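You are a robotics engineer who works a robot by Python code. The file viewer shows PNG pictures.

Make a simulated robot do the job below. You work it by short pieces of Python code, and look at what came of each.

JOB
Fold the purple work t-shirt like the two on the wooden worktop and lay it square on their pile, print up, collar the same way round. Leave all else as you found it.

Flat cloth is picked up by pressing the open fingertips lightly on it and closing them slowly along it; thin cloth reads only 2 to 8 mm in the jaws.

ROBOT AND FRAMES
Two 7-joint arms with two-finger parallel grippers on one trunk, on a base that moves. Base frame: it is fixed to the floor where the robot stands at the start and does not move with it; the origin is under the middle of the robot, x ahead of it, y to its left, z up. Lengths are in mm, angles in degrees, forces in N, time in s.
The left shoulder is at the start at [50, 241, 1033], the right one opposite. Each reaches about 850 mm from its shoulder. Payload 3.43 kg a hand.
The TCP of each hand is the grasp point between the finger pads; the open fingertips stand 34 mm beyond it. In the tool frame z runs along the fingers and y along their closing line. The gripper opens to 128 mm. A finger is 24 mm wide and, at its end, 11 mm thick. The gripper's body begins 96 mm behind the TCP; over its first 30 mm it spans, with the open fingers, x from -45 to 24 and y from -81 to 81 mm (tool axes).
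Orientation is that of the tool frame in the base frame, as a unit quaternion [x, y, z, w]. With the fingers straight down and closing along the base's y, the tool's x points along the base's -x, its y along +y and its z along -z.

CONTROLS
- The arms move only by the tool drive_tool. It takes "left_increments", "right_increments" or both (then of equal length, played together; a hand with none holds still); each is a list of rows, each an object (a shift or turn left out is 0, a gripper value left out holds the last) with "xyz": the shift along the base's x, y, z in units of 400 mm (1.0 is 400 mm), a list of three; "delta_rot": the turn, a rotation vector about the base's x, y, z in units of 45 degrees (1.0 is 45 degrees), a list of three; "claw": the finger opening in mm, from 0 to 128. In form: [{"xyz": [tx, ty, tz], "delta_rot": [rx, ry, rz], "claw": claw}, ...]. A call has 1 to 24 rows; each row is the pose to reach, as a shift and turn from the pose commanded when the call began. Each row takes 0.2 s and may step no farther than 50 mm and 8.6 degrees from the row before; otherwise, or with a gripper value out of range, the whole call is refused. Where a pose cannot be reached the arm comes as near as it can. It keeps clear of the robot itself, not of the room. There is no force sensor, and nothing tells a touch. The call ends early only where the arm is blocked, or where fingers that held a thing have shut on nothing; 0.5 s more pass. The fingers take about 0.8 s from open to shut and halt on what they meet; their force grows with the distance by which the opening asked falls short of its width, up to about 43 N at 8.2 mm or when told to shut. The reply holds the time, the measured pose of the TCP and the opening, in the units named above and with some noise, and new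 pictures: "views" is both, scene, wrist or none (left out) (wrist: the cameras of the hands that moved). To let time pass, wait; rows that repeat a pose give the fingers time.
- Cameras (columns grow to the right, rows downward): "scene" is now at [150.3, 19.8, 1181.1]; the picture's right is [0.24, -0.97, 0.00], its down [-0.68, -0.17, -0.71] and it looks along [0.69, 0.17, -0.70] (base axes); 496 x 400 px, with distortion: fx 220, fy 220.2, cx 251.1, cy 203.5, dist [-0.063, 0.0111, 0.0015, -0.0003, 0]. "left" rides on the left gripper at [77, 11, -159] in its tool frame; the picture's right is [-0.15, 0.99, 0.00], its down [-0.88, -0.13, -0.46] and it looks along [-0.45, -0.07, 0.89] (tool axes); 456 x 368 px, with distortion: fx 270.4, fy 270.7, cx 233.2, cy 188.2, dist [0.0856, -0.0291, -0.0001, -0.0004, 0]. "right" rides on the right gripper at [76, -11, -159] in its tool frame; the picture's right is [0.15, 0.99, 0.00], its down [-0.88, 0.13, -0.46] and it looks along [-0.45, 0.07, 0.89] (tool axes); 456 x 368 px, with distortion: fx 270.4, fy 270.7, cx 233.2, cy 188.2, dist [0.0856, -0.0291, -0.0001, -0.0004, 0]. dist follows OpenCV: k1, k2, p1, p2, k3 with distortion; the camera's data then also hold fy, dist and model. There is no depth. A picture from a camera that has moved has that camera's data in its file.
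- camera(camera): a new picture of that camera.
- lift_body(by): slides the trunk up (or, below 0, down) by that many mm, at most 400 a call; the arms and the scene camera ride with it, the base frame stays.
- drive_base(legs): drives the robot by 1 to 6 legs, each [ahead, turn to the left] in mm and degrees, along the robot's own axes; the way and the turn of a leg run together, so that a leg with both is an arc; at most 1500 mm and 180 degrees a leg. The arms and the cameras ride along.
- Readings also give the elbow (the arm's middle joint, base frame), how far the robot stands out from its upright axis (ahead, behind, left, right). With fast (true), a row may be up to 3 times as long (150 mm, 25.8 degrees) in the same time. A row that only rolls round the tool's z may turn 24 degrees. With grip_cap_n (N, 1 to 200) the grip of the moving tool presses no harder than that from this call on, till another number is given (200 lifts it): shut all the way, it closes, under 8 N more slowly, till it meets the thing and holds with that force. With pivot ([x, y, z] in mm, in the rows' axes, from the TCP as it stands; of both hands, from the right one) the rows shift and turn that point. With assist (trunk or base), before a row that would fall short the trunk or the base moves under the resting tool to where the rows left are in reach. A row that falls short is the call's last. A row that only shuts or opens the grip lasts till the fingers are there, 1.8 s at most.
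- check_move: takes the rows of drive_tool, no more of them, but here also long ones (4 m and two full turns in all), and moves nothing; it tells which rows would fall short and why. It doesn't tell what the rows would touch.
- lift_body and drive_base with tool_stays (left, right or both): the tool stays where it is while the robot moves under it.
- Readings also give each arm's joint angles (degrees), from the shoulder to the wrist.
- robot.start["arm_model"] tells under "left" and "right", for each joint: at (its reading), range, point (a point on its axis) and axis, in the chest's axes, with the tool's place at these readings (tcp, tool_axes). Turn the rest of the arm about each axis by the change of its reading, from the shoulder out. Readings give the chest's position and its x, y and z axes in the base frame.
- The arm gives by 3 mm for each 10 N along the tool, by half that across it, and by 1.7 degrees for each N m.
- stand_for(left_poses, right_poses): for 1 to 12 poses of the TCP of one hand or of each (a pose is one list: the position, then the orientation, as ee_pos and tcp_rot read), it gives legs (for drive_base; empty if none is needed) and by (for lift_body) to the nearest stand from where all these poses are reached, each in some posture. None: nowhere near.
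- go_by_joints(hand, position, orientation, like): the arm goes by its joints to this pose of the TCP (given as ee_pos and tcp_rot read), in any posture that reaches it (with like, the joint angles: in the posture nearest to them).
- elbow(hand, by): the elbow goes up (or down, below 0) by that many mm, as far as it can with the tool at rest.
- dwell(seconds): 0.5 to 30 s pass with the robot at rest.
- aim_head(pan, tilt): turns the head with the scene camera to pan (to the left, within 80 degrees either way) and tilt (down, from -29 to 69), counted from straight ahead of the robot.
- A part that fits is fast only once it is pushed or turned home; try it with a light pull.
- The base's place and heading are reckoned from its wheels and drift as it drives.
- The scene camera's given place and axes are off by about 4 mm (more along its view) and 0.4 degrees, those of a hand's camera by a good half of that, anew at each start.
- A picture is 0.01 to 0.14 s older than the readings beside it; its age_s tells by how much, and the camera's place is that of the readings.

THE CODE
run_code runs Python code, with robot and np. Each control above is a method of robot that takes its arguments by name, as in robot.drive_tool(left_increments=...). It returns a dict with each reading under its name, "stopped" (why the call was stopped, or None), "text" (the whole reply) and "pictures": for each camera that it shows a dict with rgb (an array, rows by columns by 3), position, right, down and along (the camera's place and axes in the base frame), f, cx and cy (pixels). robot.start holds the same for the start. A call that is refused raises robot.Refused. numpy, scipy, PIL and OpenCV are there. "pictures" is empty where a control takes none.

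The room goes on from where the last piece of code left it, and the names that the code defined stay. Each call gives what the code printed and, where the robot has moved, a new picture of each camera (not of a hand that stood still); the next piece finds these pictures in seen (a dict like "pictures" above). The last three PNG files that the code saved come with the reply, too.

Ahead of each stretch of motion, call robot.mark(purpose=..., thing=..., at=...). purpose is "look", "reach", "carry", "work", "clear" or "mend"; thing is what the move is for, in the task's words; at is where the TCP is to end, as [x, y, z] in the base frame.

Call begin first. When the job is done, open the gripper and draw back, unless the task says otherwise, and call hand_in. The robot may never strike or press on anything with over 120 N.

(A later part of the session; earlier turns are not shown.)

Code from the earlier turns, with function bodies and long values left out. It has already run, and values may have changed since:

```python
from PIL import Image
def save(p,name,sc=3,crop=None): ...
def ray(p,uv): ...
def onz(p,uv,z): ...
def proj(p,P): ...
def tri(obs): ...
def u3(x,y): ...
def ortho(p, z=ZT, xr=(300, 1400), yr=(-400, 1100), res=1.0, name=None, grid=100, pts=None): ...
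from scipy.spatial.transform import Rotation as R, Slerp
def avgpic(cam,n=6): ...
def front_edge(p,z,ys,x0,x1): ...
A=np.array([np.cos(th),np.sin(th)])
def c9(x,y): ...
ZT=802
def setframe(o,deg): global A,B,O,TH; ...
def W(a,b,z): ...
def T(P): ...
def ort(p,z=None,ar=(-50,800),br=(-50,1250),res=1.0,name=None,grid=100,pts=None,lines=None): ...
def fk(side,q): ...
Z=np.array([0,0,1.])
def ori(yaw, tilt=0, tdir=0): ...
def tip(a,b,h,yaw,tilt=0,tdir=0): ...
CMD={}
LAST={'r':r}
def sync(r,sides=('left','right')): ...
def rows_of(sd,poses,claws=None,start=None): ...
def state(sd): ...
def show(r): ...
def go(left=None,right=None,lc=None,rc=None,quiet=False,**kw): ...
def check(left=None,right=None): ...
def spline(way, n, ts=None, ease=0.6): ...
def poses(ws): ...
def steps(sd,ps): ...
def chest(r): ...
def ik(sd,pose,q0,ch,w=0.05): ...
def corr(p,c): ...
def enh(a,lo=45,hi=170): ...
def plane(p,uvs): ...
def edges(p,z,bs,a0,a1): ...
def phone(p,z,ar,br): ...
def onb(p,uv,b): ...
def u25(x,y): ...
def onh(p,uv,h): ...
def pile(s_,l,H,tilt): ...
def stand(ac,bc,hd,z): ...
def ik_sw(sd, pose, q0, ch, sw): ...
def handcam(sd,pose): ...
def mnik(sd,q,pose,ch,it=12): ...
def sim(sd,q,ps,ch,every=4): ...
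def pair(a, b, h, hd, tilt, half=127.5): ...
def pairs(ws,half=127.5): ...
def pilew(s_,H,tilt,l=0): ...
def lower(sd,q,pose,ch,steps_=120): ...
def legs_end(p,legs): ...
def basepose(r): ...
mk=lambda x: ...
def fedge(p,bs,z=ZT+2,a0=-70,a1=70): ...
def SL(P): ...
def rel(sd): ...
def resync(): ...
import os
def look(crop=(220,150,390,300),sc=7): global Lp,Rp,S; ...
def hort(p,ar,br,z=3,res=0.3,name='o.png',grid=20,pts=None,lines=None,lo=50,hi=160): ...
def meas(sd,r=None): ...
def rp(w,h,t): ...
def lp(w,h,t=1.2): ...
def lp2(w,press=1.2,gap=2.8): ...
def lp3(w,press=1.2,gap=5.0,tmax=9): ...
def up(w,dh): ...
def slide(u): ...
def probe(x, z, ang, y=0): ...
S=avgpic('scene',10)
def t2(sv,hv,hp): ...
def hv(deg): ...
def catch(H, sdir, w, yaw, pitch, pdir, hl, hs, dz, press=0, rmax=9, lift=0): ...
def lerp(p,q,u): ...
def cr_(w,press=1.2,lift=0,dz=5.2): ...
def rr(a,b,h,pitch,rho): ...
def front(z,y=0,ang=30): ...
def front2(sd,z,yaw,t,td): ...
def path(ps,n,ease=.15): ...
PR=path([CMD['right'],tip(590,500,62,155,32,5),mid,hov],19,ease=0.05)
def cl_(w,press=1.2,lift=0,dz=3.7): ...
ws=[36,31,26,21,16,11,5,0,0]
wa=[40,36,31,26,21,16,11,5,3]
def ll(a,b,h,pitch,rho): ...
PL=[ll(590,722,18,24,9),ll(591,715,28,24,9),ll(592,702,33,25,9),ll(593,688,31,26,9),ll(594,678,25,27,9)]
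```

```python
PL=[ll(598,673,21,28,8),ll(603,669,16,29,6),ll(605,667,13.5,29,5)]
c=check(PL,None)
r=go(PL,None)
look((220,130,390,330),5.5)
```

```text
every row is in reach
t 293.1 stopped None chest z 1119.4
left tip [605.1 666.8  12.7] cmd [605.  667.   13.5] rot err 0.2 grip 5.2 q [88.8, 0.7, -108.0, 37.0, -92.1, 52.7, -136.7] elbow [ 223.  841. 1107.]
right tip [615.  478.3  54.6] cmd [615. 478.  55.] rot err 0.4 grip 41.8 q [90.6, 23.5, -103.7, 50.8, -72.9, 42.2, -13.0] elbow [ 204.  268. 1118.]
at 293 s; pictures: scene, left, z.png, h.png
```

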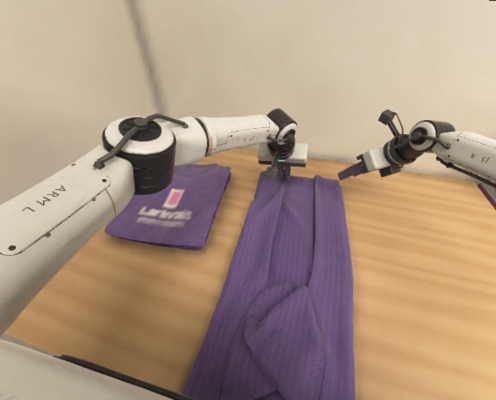

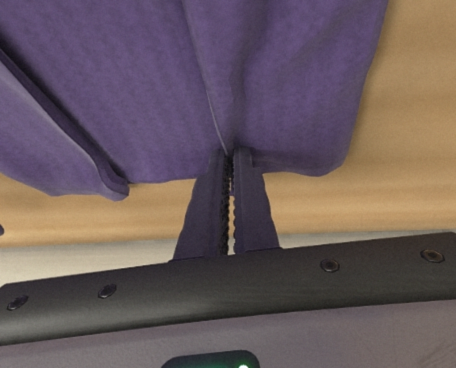

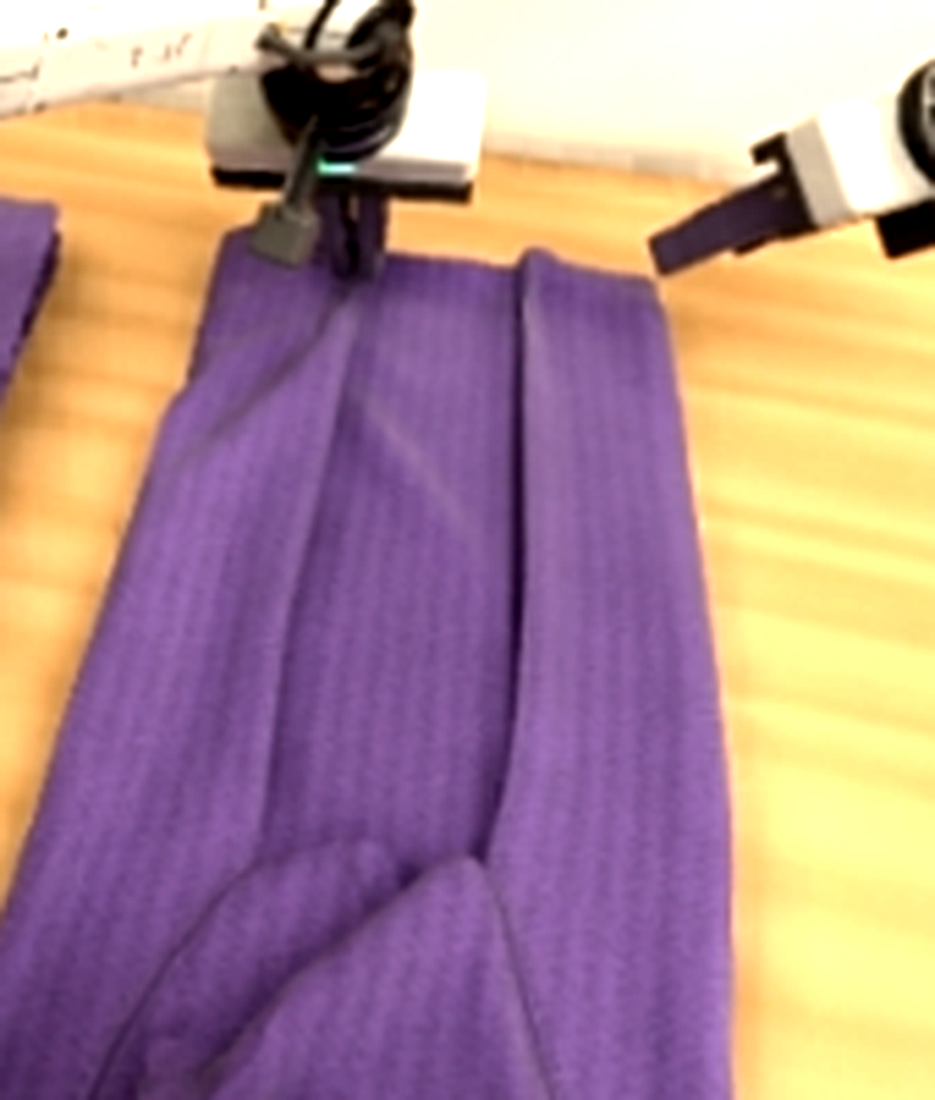

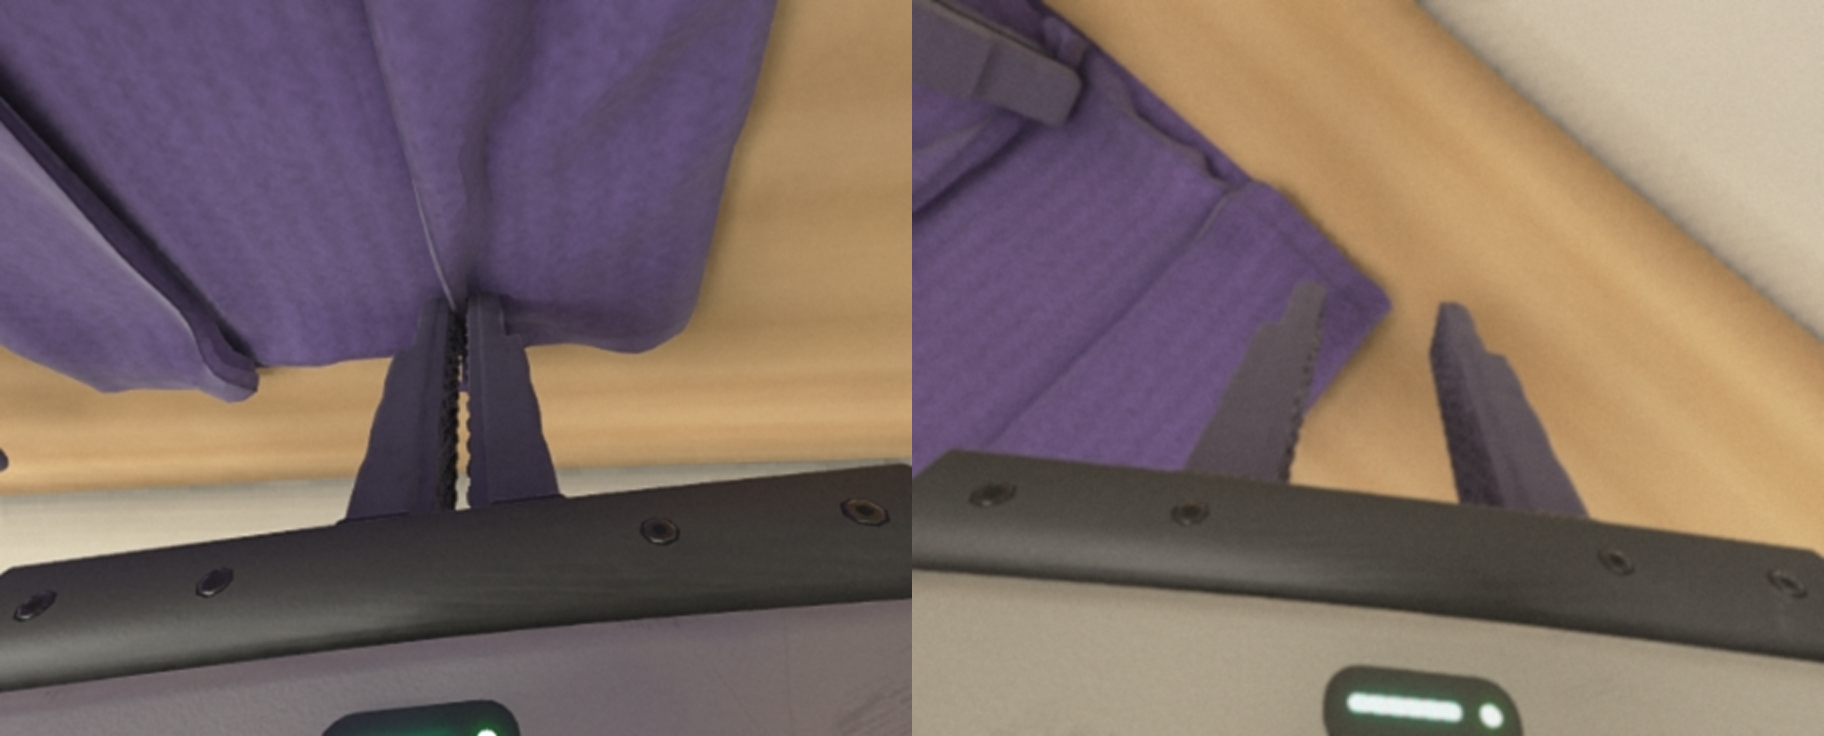

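```python
robot.mark(purpose='reach',thing='hem corners of the purple t-shirt',at=tip(630,745,8,325,42,325)[0].tolist())
PL=[ll(604,667,13,29,5),ll(603,662,13.5,29,5),ll(602,656,14.5,30,6),ll(602,653,22,30,7)]
PL2=path([PL[-1],ll(598,668,48,29,5),tip(592,745,68,240,30,348),tip(610,755,55,325,38,325)],20,ease=0.03)
CL=[14,26,32,32]+[42]*20
print(steps('left',PL+PL2));c=check(PL+PL2,None)
if 'fall short' not in c['text'] and steps('left',PL+PL2)[1]<8.6:
    r=go(PL+PL2,None,CL,None)
    look((220,130,390,330),5.5)
    ort(S,z=ZT+4,ar=(0,700),br=(350,900),res=0.7,name='o2.png',grid=50);
```

```text
(np.float64(34.05052551740797), np.float64(7.835965291662853))
every row is in reach
t 298.6 stopped None chest z 1119.9
left tip [610.5 754.7  53.7] cmd [610. 755.  55.] rot err 0.3 grip 42.2 q [88.4, 25.2, -98.3, 52.7, -78.7, 44.4, -10.8] elbow [ 201.  970. 1109.]
right tip [615.  478.2  54.6] cmd [615. 478.  55.] rot err 0.4 grip 41.8 q [90.5, 23.5, -103.7, 50.8, -72.9, 42.2, -13.0] elbow [ 204.  268. 1118.]
at 299 s; pictures: scene, left, z.png, h.png, o2.png
```

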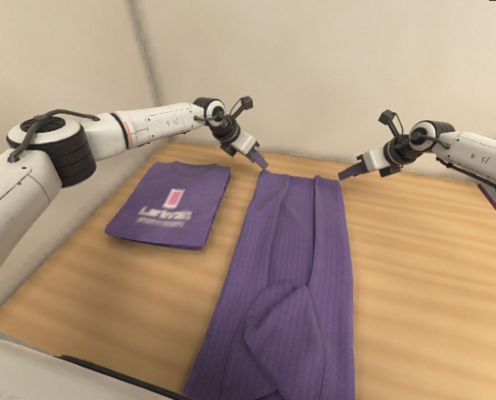

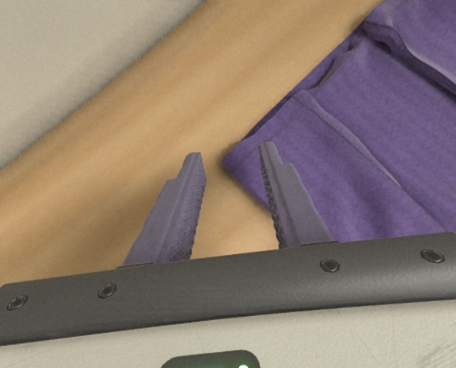

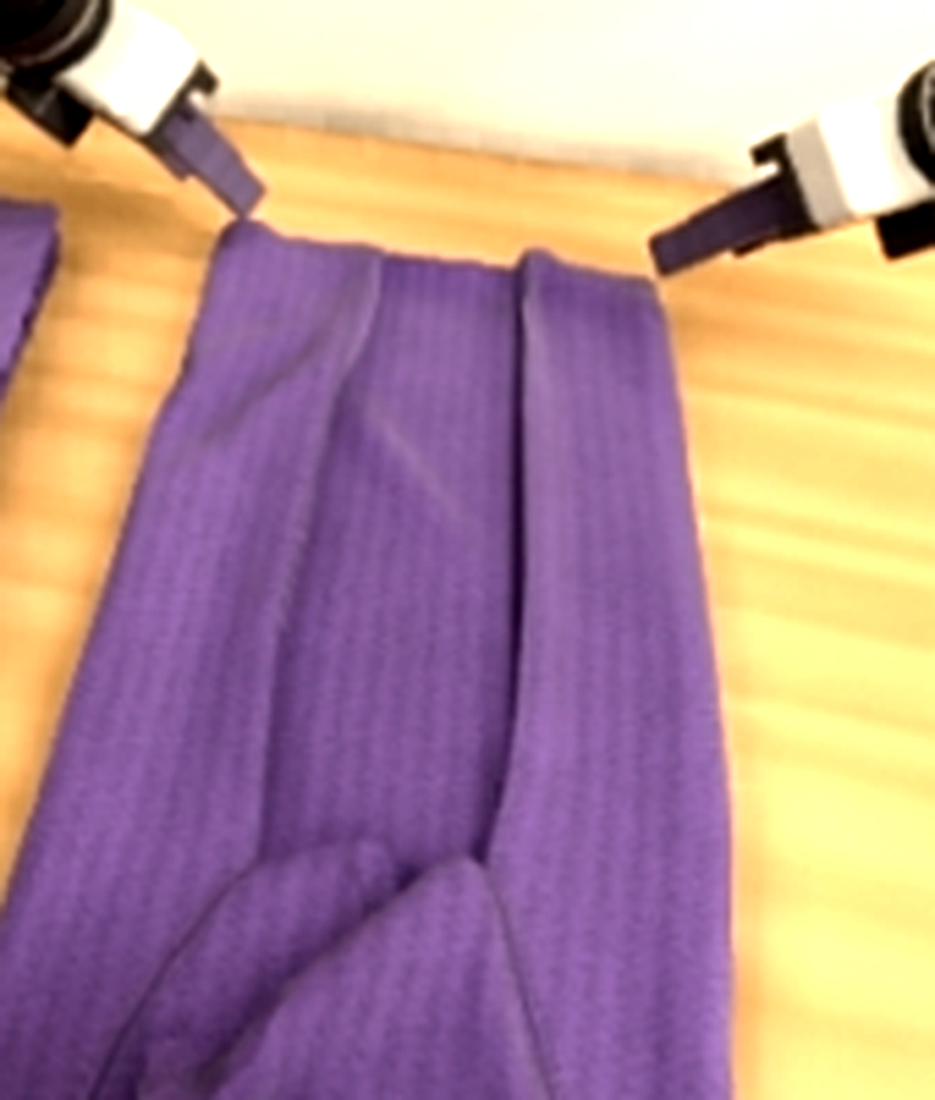

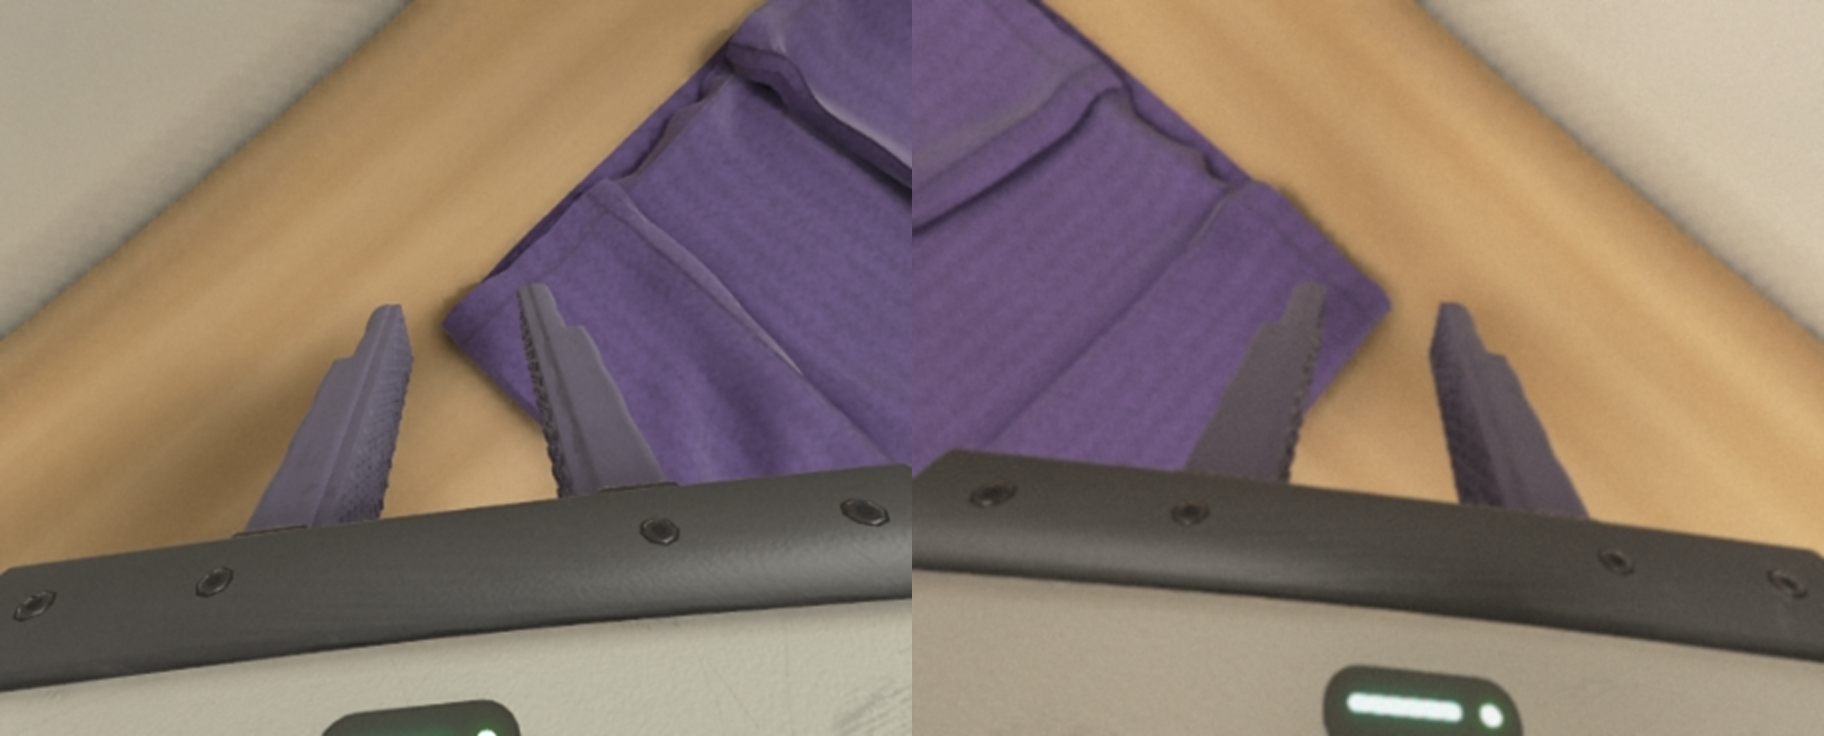

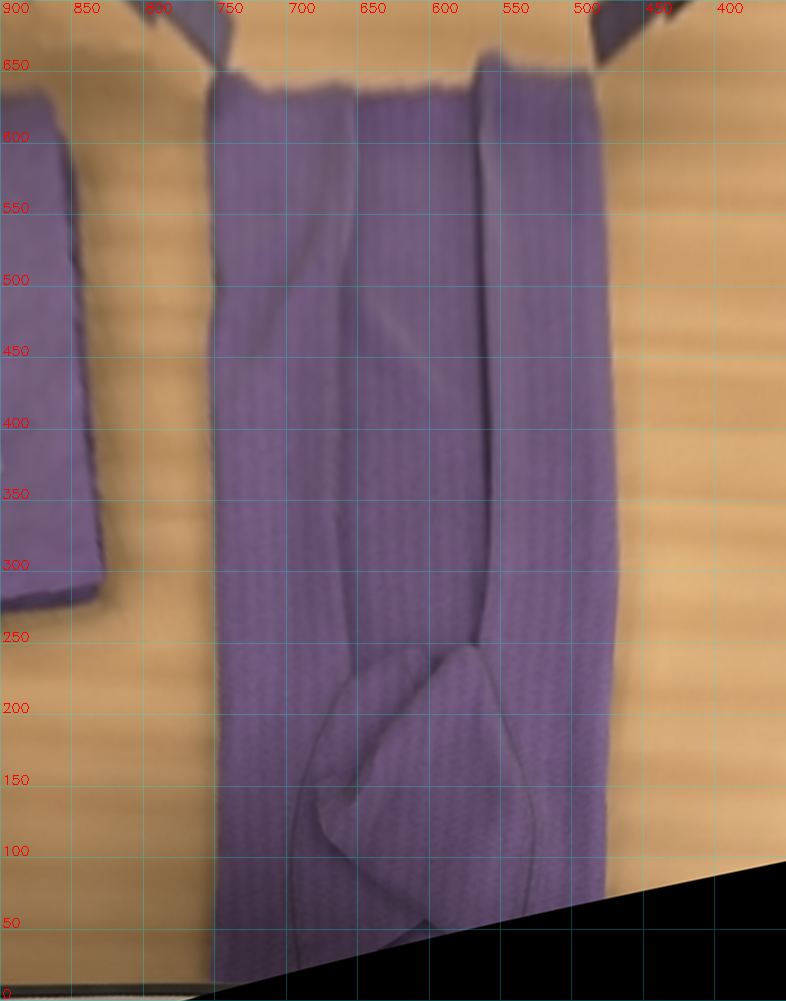

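```python
Lp=avgpic('left',6);Rp=avgpic('right',6)
hort(Lp,(540,680),(620,800),name='a1.png',res=0.22,z=8);hort(Rp,(540,680),(440,620),name='a2.png',res=0.22,z=8)
Image.fromarray(np.hstack([np.array(Image.open('a1.png')),np.array(Image.open('a2.png'))])).save('o.png')
os.remove('a1.png');os.remove('a2.png')
LEAN=18
def hp(sd,a,b,h,t,lean=LEAN):
    yaw=270 if sd=='left' else 90
    o=R.from_rotvec(np.cross(A,Z)*np.radians(t))*ori(yaw,lean,yaw)
    return (W(a,b,ZT+h)-34*o.apply([0,0,1]),o)
def hk(sd,K,b,w,t,hl,dz=3.0):
    # K: where the near finger's outer edge rests; hl: height asked for its lowest point
    tr=np.radians(t)
    return hp(sd,K+(w/2+9)*np.cos(tr),b,hl+dz*np.cos(tr)+(w/2+(8.5 if t>0 else 0))*np.sin(tr),t)
def pit(K): return float(np.interp(K,[451,465,490,530,570,600],[-3.9,0,6,15,25,33]))
for K in (600,570,530,490,465,451):
    p=hk('left',K,701,40,pit(K),-1.5);c0,Rc=chest(LAST['r'])
    print(K,pit(K),round(np.linalg.norm(Rc.T@(p[0]-236*p[1].apply([0,0,1])-c0)-np.array([50,241,0]))))
```

```text
600 33.0 583
570 25.0 584
530 15.0 586
490 6.0 587
465 0.0 589
451 -3.9 592
at 299 s; pictures: o.png
```

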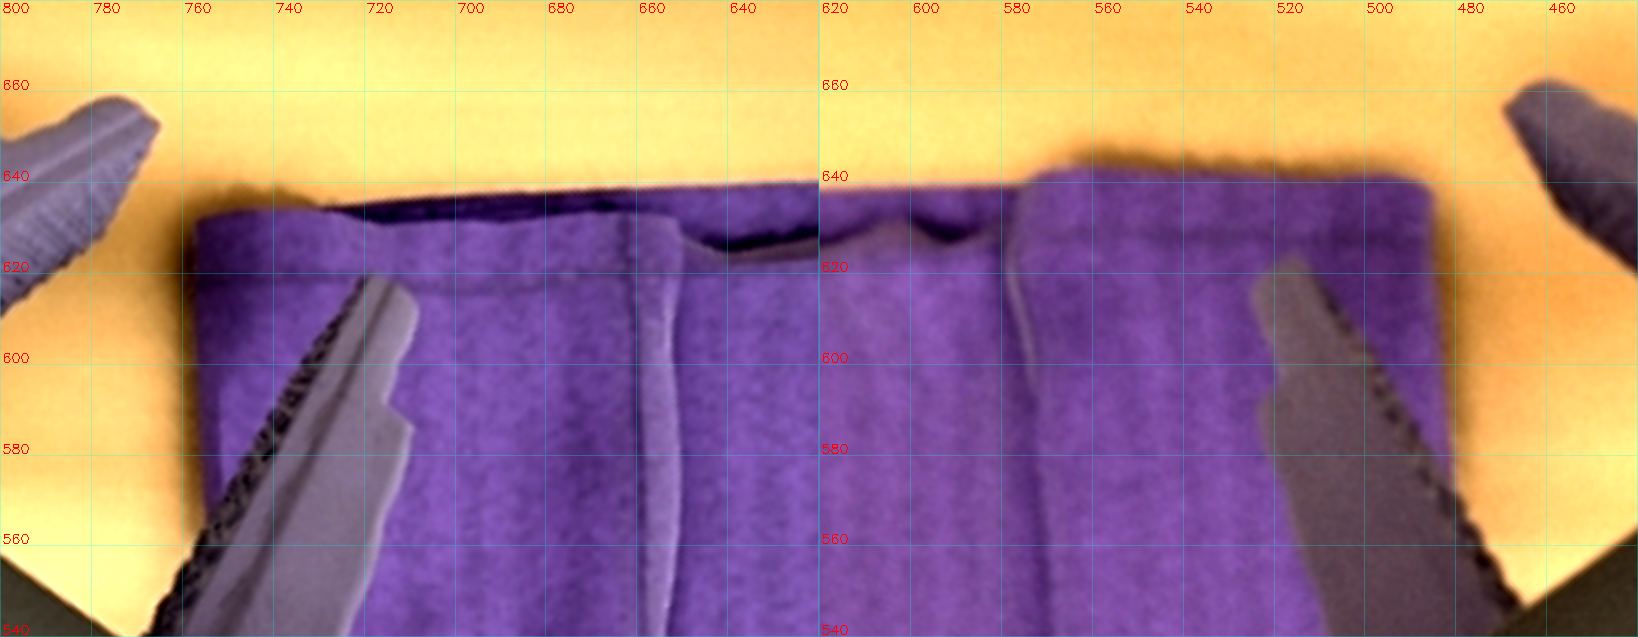

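```python
robot.mark(purpose='reach',thing='hem of the purple t-shirt',at=hk('left',447,702,48,-3.3,-1)[0].tolist())
def pit(K): return float(np.interp(K,[447,461,486,526,566,596],[-3.3,0,6,15,25,33]))
def seq(sd,K0,K1,b):
    app=path([CMD[sd],hk(sd,K0,b,48,pit(K0),26)],9,ease=.2)+[hk(sd,K0,b,48,pit(K0),h) for h in (13,4,-1.5)]
    us=spline([[0]*6,[1]+[0]*5],10,ts=[0,1],ease=.5)[:,0]
    Ks=K0+(K1-K0)*us
    return app,[hk(sd,K,b,48,pit(K-(K1-447)),-1.5) for K in Ks]
aL,sL=seq('left',591,447,702);aR,sR=seq('right',595,451,528)
print(steps('left',aL+sL),steps('right',aR+sR));c=check(aL+sL,aR+sR)
for p,q in list(zip(aL+sL,aR+sR))[::3]:
    print((T(p[0]+p[1].apply([105,11,-140]))[0]-T(q[0]+q[1].apply([105,-11,-140]))[0]).round(),end=' ')
if 'fall short' not in c['text'] and max(steps('left',aL+sL)[1],steps('right',aR+sR)[1])<8.6:
    r=go(aL,aR,[48]*12,[48]*12)
    look(None)
```

```text
(np.float64(15.678699383833075), np.float64(7.522837980872386)) (np.float64(15.678699383833179), np.float64(7.565740765148253))
every row is in reach
[ -5. 260.   0.] [ -3. 173.   0.] [ -1. 106.   1.] [-1. 82.  2.] [-4. 82.  0.] [-4. 82.  0.] [-4. 82.  0.] [-4. 82.  0.] t 301.3 stopped None chest z 1120.2
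left tip [619.6 702.4  22. ] cmd [619.1 702.   18.1] rot err 0.3 grip 48.0 q [84.8, 14.2, -97.5, 43.0, -84.3, 44.2, -67.5] elbow [ 217.  913. 1090.]
right tip [623.  528.   23.4] cmd [622.8 528.   18.6] rot err 0.4 grip 47.6 q [86.3, 13.7, -101.9, 42.7, -80.4, 41.7, -68.4] elbow [ 217.  320. 1096.]
at 301 s; pictures: scene, right, left, h.png
```

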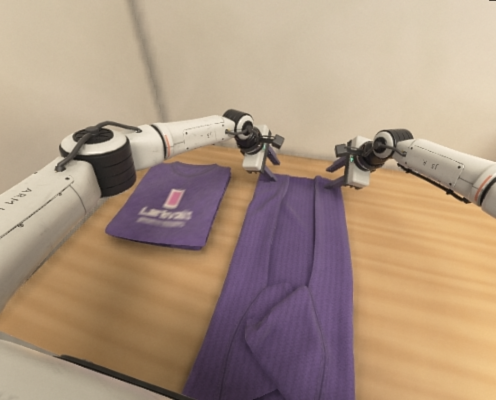

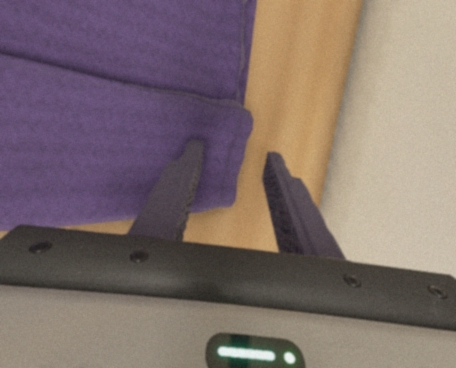

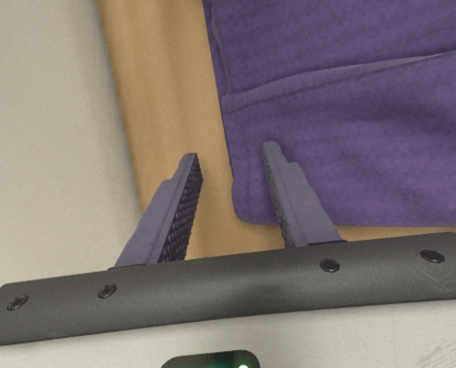

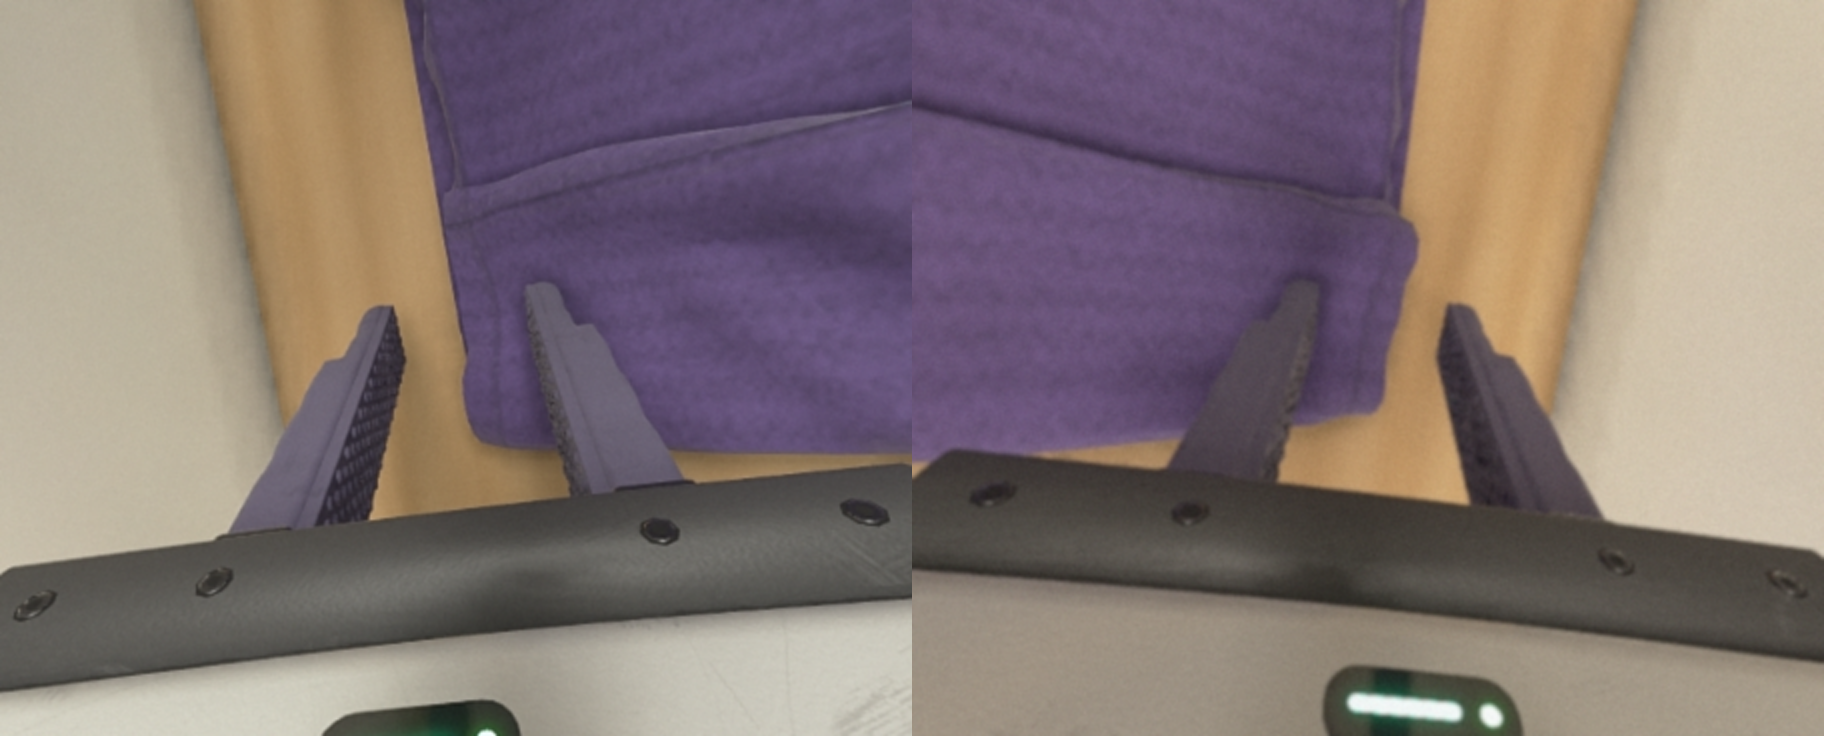

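```python
robot.mark(purpose='work',thing='hem of the purple t-shirt (slide it nearer)',at=hk('left',447,702,48,-3.3,-1)[0].tolist())
def slide2(sd,K0,K1,b,us,hl): return [hk(sd,K0+(K1-K0)*u,b,48,pit(K0+(K1-K0)*u-(K1-447)),hl) for u in us]
us=[.04,.13,.25,.37,.46,.5]
r=go(slide2('left',591,447,702,us,-1.5),slide2('right',595,451,528,us,-.8))
look((220,130,390,330),5.5)
```

```text
t 303.0 stopped None chest z 1119.9
left tip [551.7 701.4  12.2] cmd [551.1 702.    9. ] rot err 0.2 grip 48.0 q [86.2, 12.7, -95.5, 40.1, -76.4, 63.4, -67.8] elbow [ 219.  905. 1098.]
right tip [555.9 529.   13.2] cmd [555.1 528.    9.7] rot err 0.4 grip 47.6 q [87.3, 11.3, -98.9, 37.3, -72.0, 62.6, -70.3] elbow [ 219.  333. 1102.]
at 303 s; pictures: scene, right, left, z.png, h.png
```

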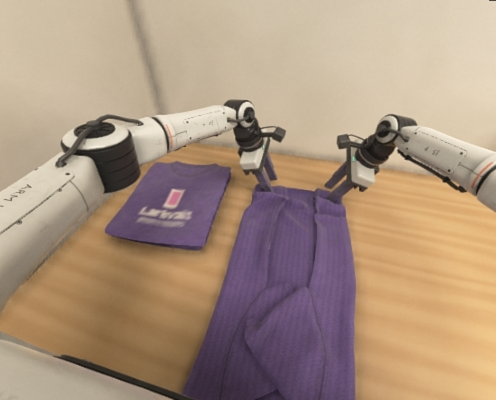

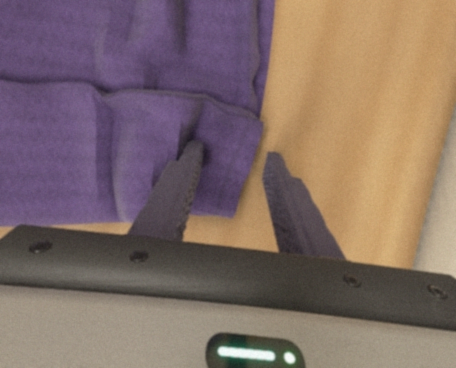

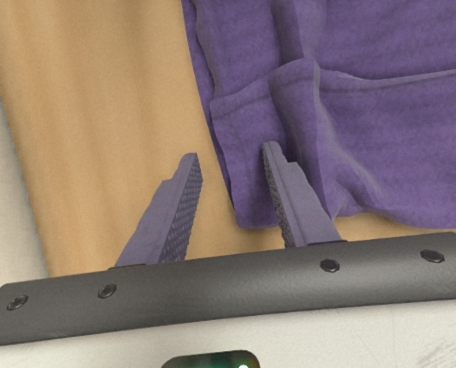

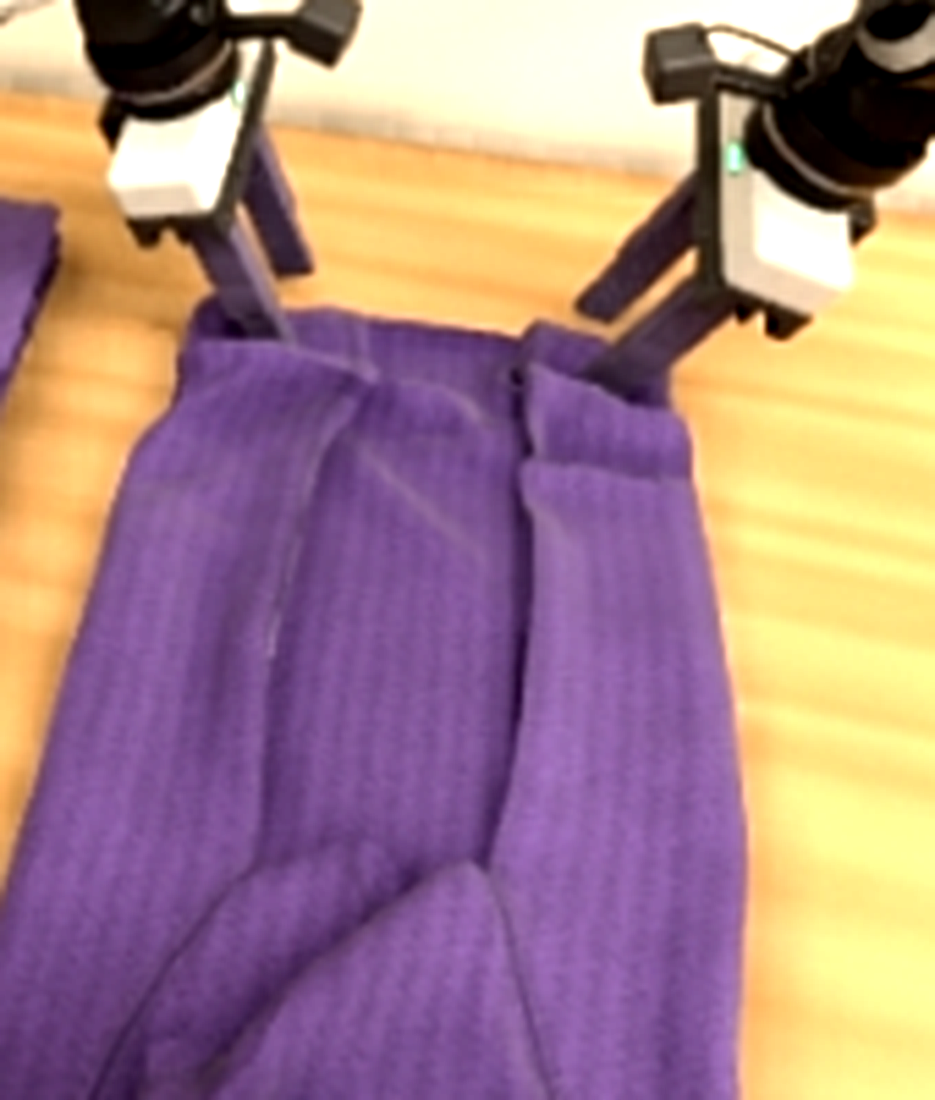

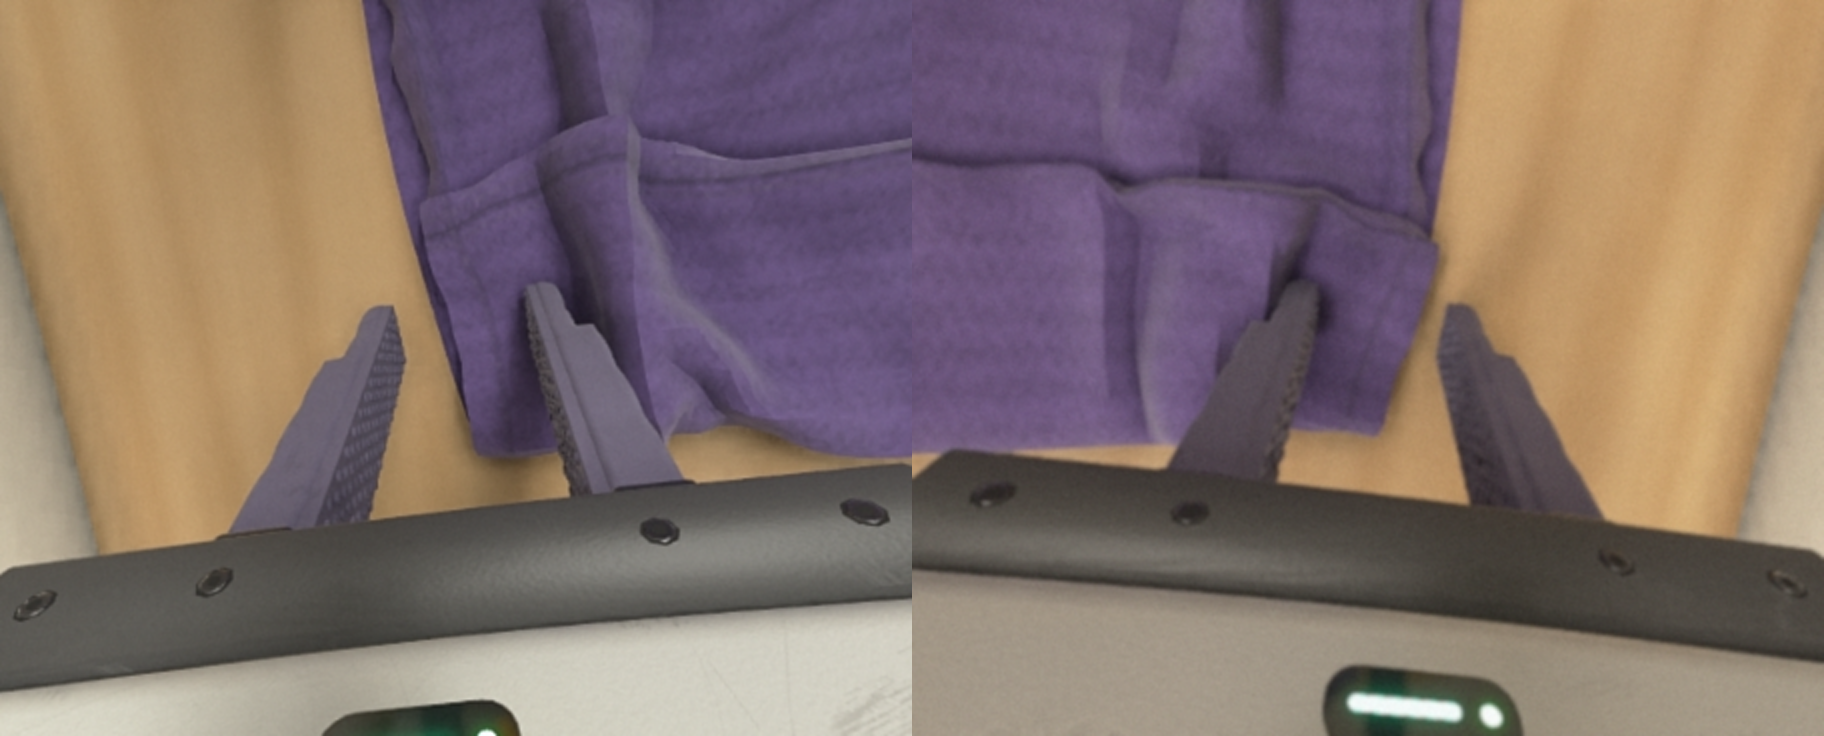

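```python
us=[.55,.65,.77,.88,.96,1]
r=go(slide2('left',591,447,702,us,-1.5),slide2('right',595,451,528,us,-1.0))
look((220,130,390,330),5.5)
```

```text
t 304.8 stopped None chest z 1119.9
left tip [480.5 701.    3.1] cmd [479.9 702.    0.1] rot err 0.4 grip 48.0 q [85.5, 11.7, -94.2, 37.7, -70.3, 78.6, -66.4] elbow [ 219.  900. 1094.]
right tip [485.3 529.    4.1] cmd [483.9 528.    0.6] rot err 0.6 grip 47.6 q [86.5, 9.7, -97.6, 33.6, -66.5, 78.5, -69.1] elbow [ 221.  342. 1098.]
at 305 s; pictures: scene, right, left, z.png, h.png
```

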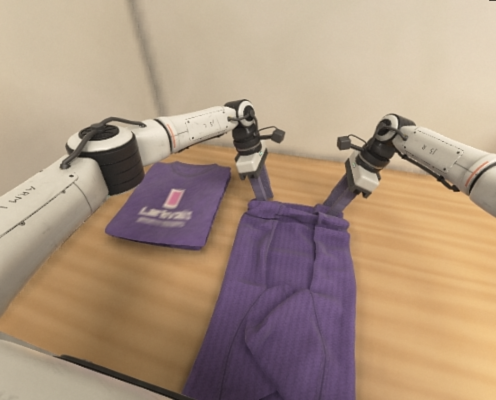

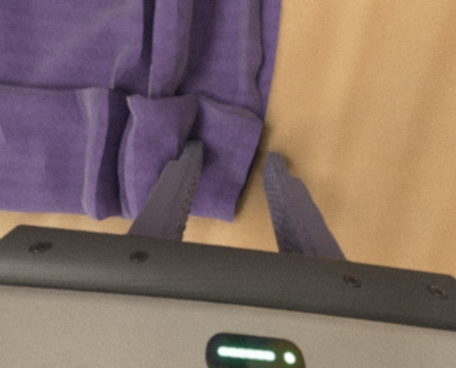

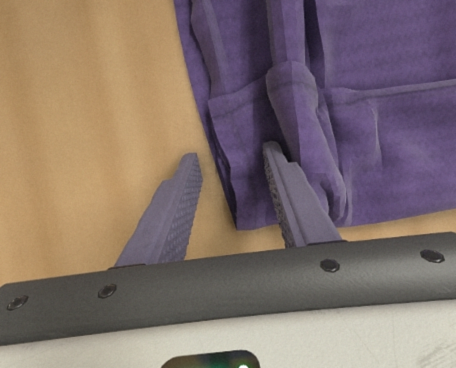

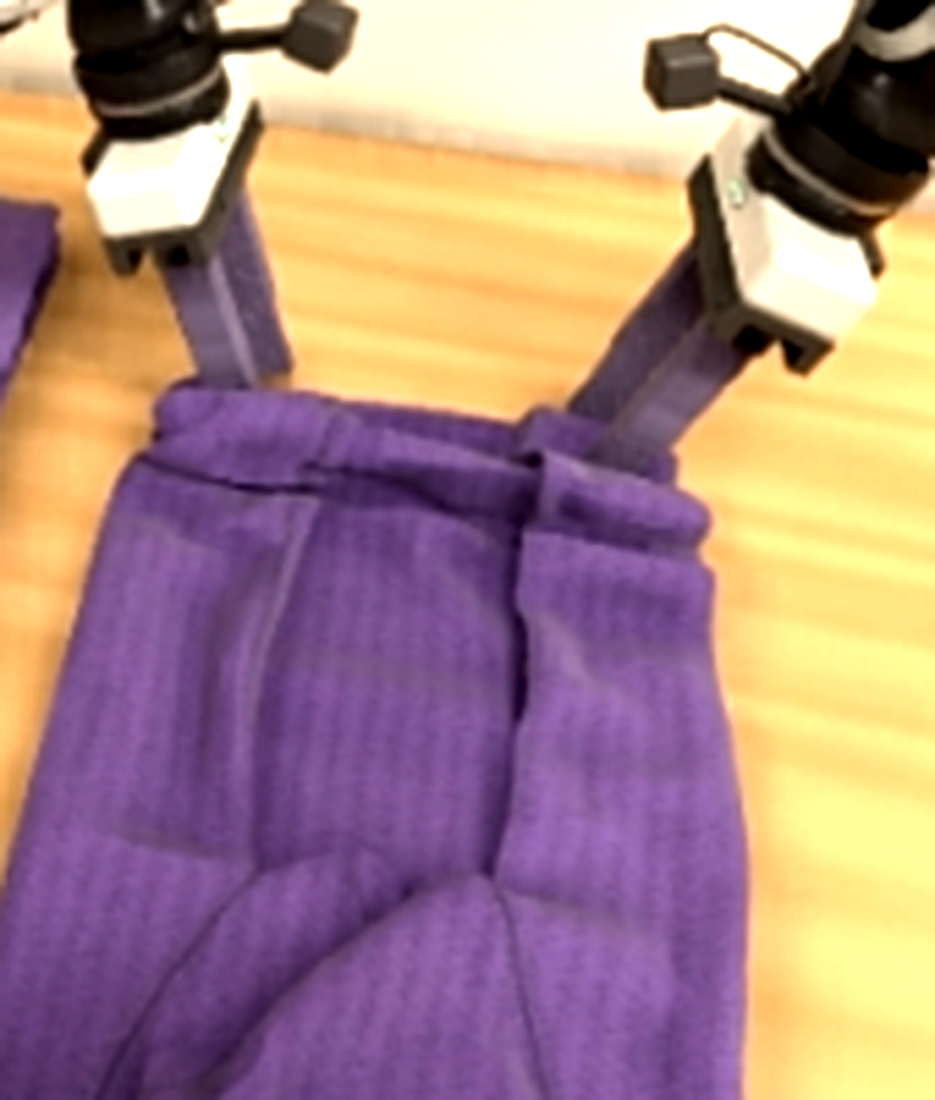

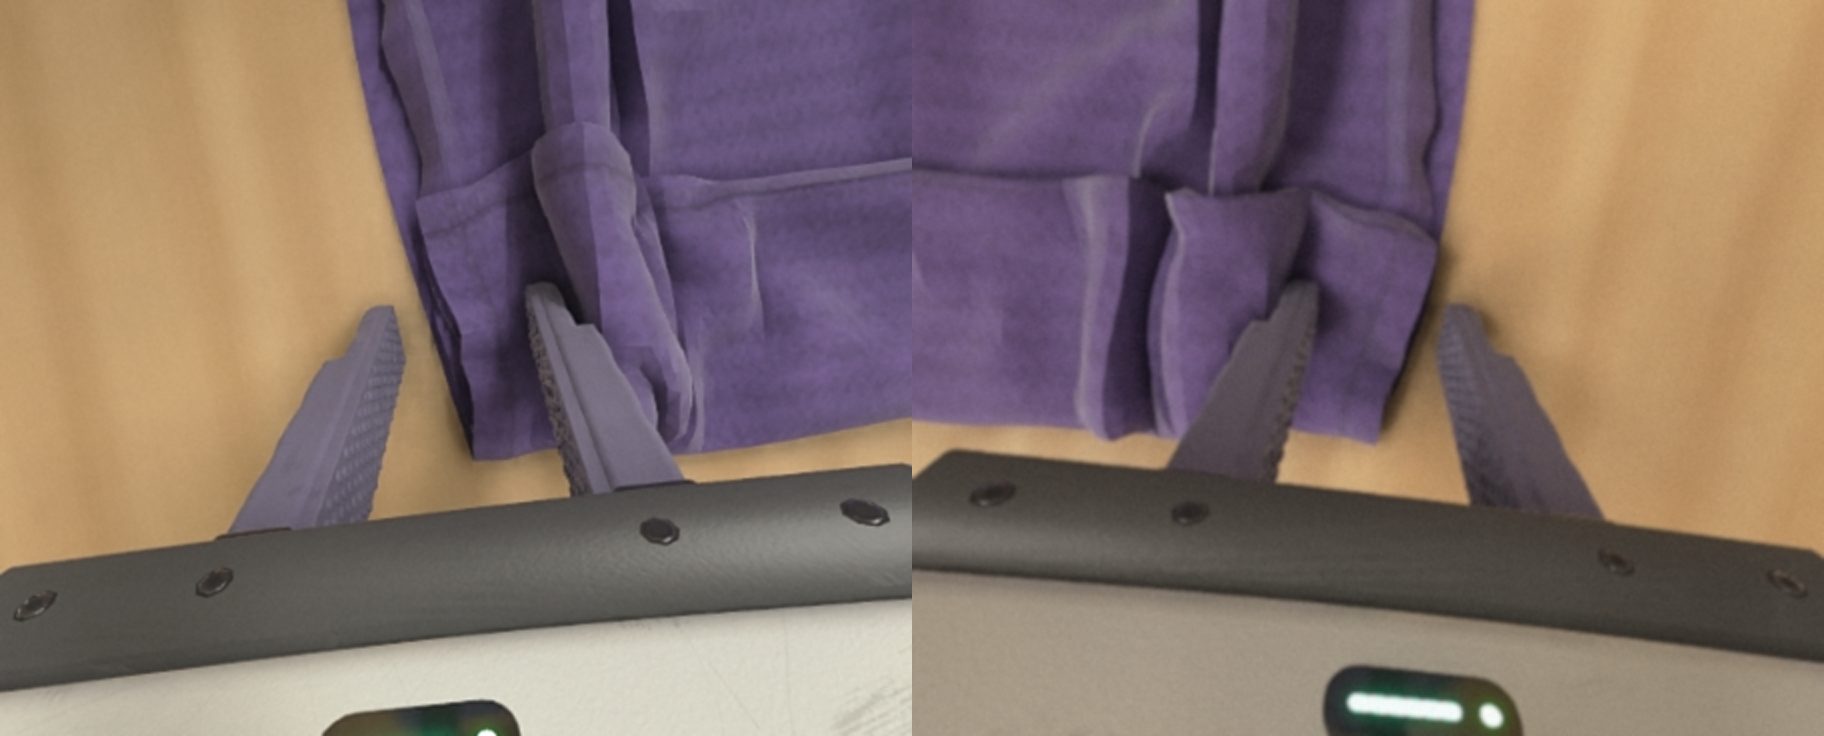

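```python
robot.mark(purpose='reach',thing='hem of the purple t-shirt',at=hk('left',447,702,4,0,0)[0].tolist())
def cz(sd,w):
    K,b,hl=(447,702,-0.8) if sd=='left' else (451,528,-0.2)
    t=float(np.interp(w,[4,18,32,48],[0,0,-4.2,-3.3]))
    return hk(sd,K,b,w,t,hl)
ws=[44,39,34,29,24,20,20];wa=[48,44,39,34,29,24,20]
r=go([cz('left',w) for w in wa],[cz('right',w) for w in wa],ws,ws)
look(None)
```

```text
t 307.3 stopped None chest z 1120.1
left tip [466.7 701.3   4.7] cmd [466.  702.    2.1] rot err 0.3 grip 19.4 q [87.4, 18.5, -97.6, 52.5, -70.6, 72.6, -59.5] elbow [ 213.  936. 1104.]
right tip [471.5 529.1   5.6] cmd [470.  528.    2.7] rot err 0.8 grip 19.2 q [87.9, 17.6, -98.7, 50.7, -69.1, 72.2, -61.2] elbow [ 214.  299. 1106.]
at 307 s; pictures: scene, right, left, h.png
```

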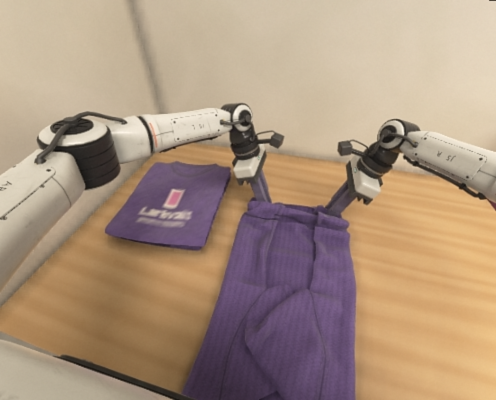

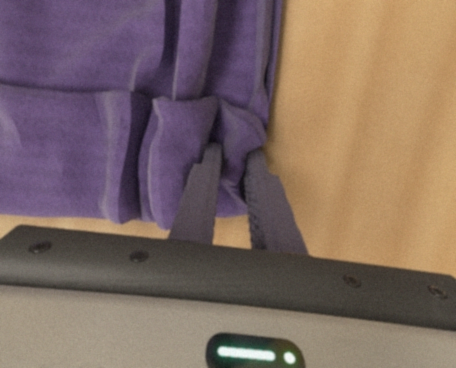

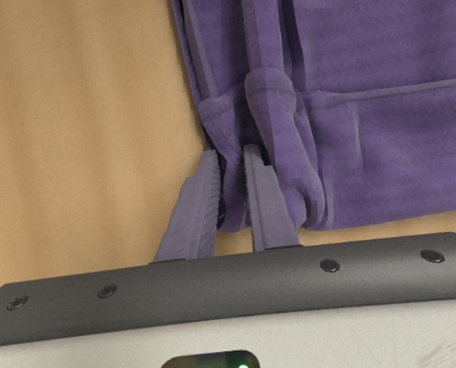

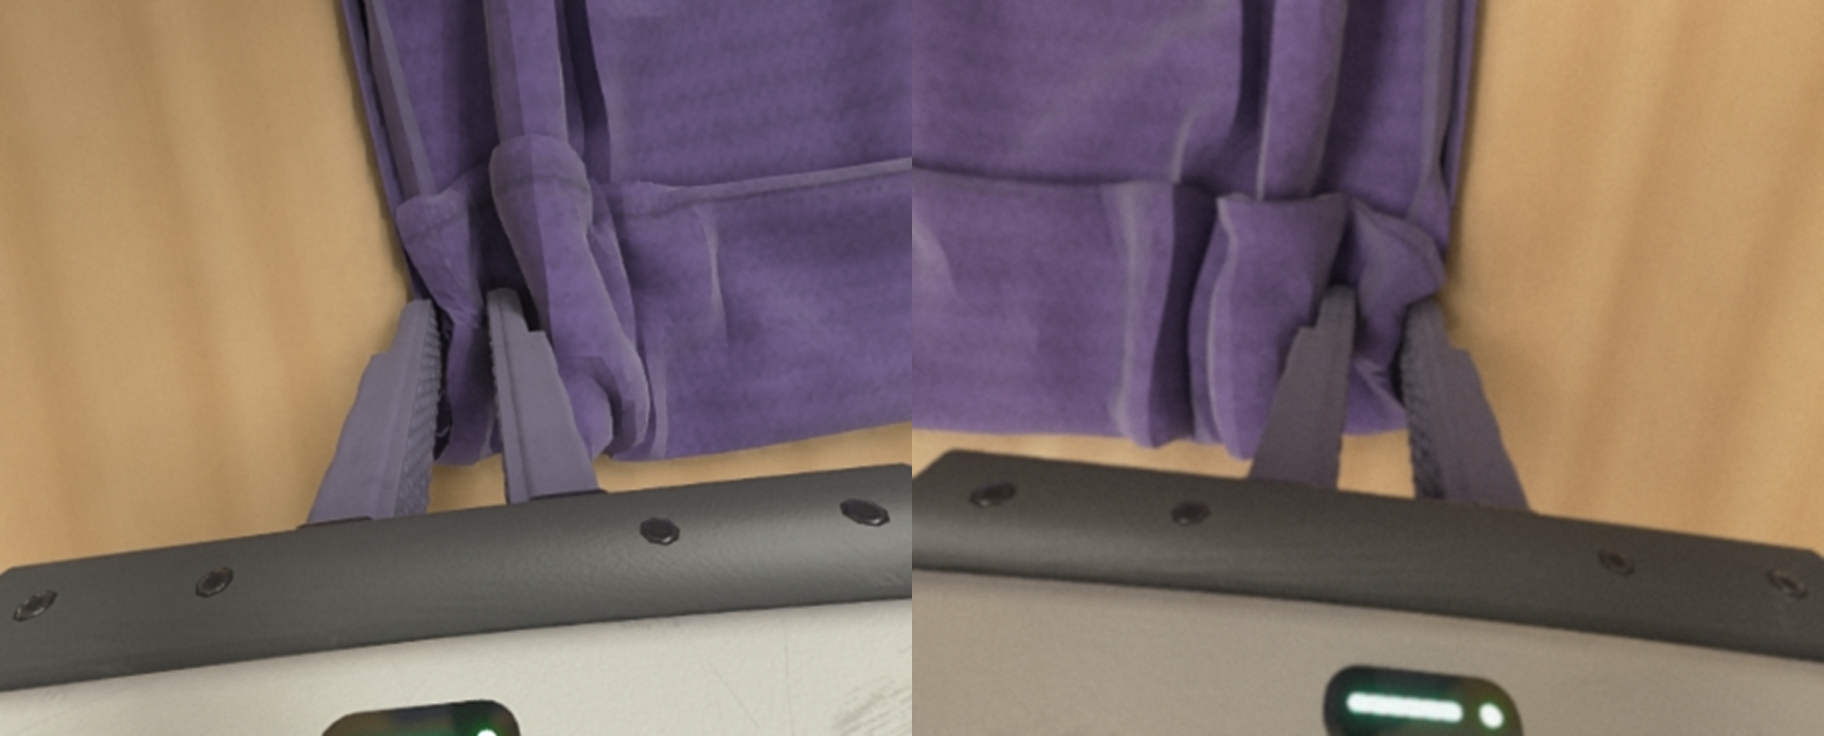

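```python
ws=[15,9,0,0,0];wa=[19,15,10,7,7]
r=go([cz('left',w) for w in wa],[cz('right',w) for w in wa],ws,ws)
robot.mark(purpose='work',thing='lower half of the purple t-shirt (fold it onto the collar half)',at=hp('left',2,698,20,10)[0].tolist())
wp=[(461,10,0),(464,30,1),(468,60,2),(470,90,3),(469,110,3)]
PL=[hp('left',a,702,h,t) for a,h,t in wp];PR=[hp('right',a+4,528,h,t) for a,h,t in wp]
c=check(PL,PR)
r=go(PL,PR)
look((210,80,400,330),4.5)
```

```text
t 308.6 stopped None chest z 1120.1
left tip [460.8 701.3   4.9] cmd [459.5 702.    2.2] rot err 0.3 grip 4.4 q [87.8, 20.4, -98.0, 56.9, -71.7, 71.0, -57.3] elbow [ 210.  946. 1106.]
right tip [465.1 529.3   5.8] cmd [463.5 528.    2.8] rot err 0.6 grip 3.8 q [88.3, 19.6, -99.1, 55.1, -70.0, 70.8, -58.9] elbow [ 210.  289. 1108.]
every row is in reach
t 310.0 stopped None chest z 1117.0
left tip [468.8 701.7 109.5] cmd [469. 702. 110.] rot err 0.5 grip 4.4 q [97.6, 21.3, -94.6, 58.7, -70.1, 79.3, -54.3] elbow [ 206.  950. 1155.]
right tip [472.6 528.3 110.2] cmd [473. 528. 110.] rot err 0.5 grip 3.8 q [99.2, 20.6, -98.2, 57.1, -66.6, 77.8, -56.3] elbow [ 206.  284. 1162.]
at 311 s; pictures: scene, right, left, z.png, h.png
```

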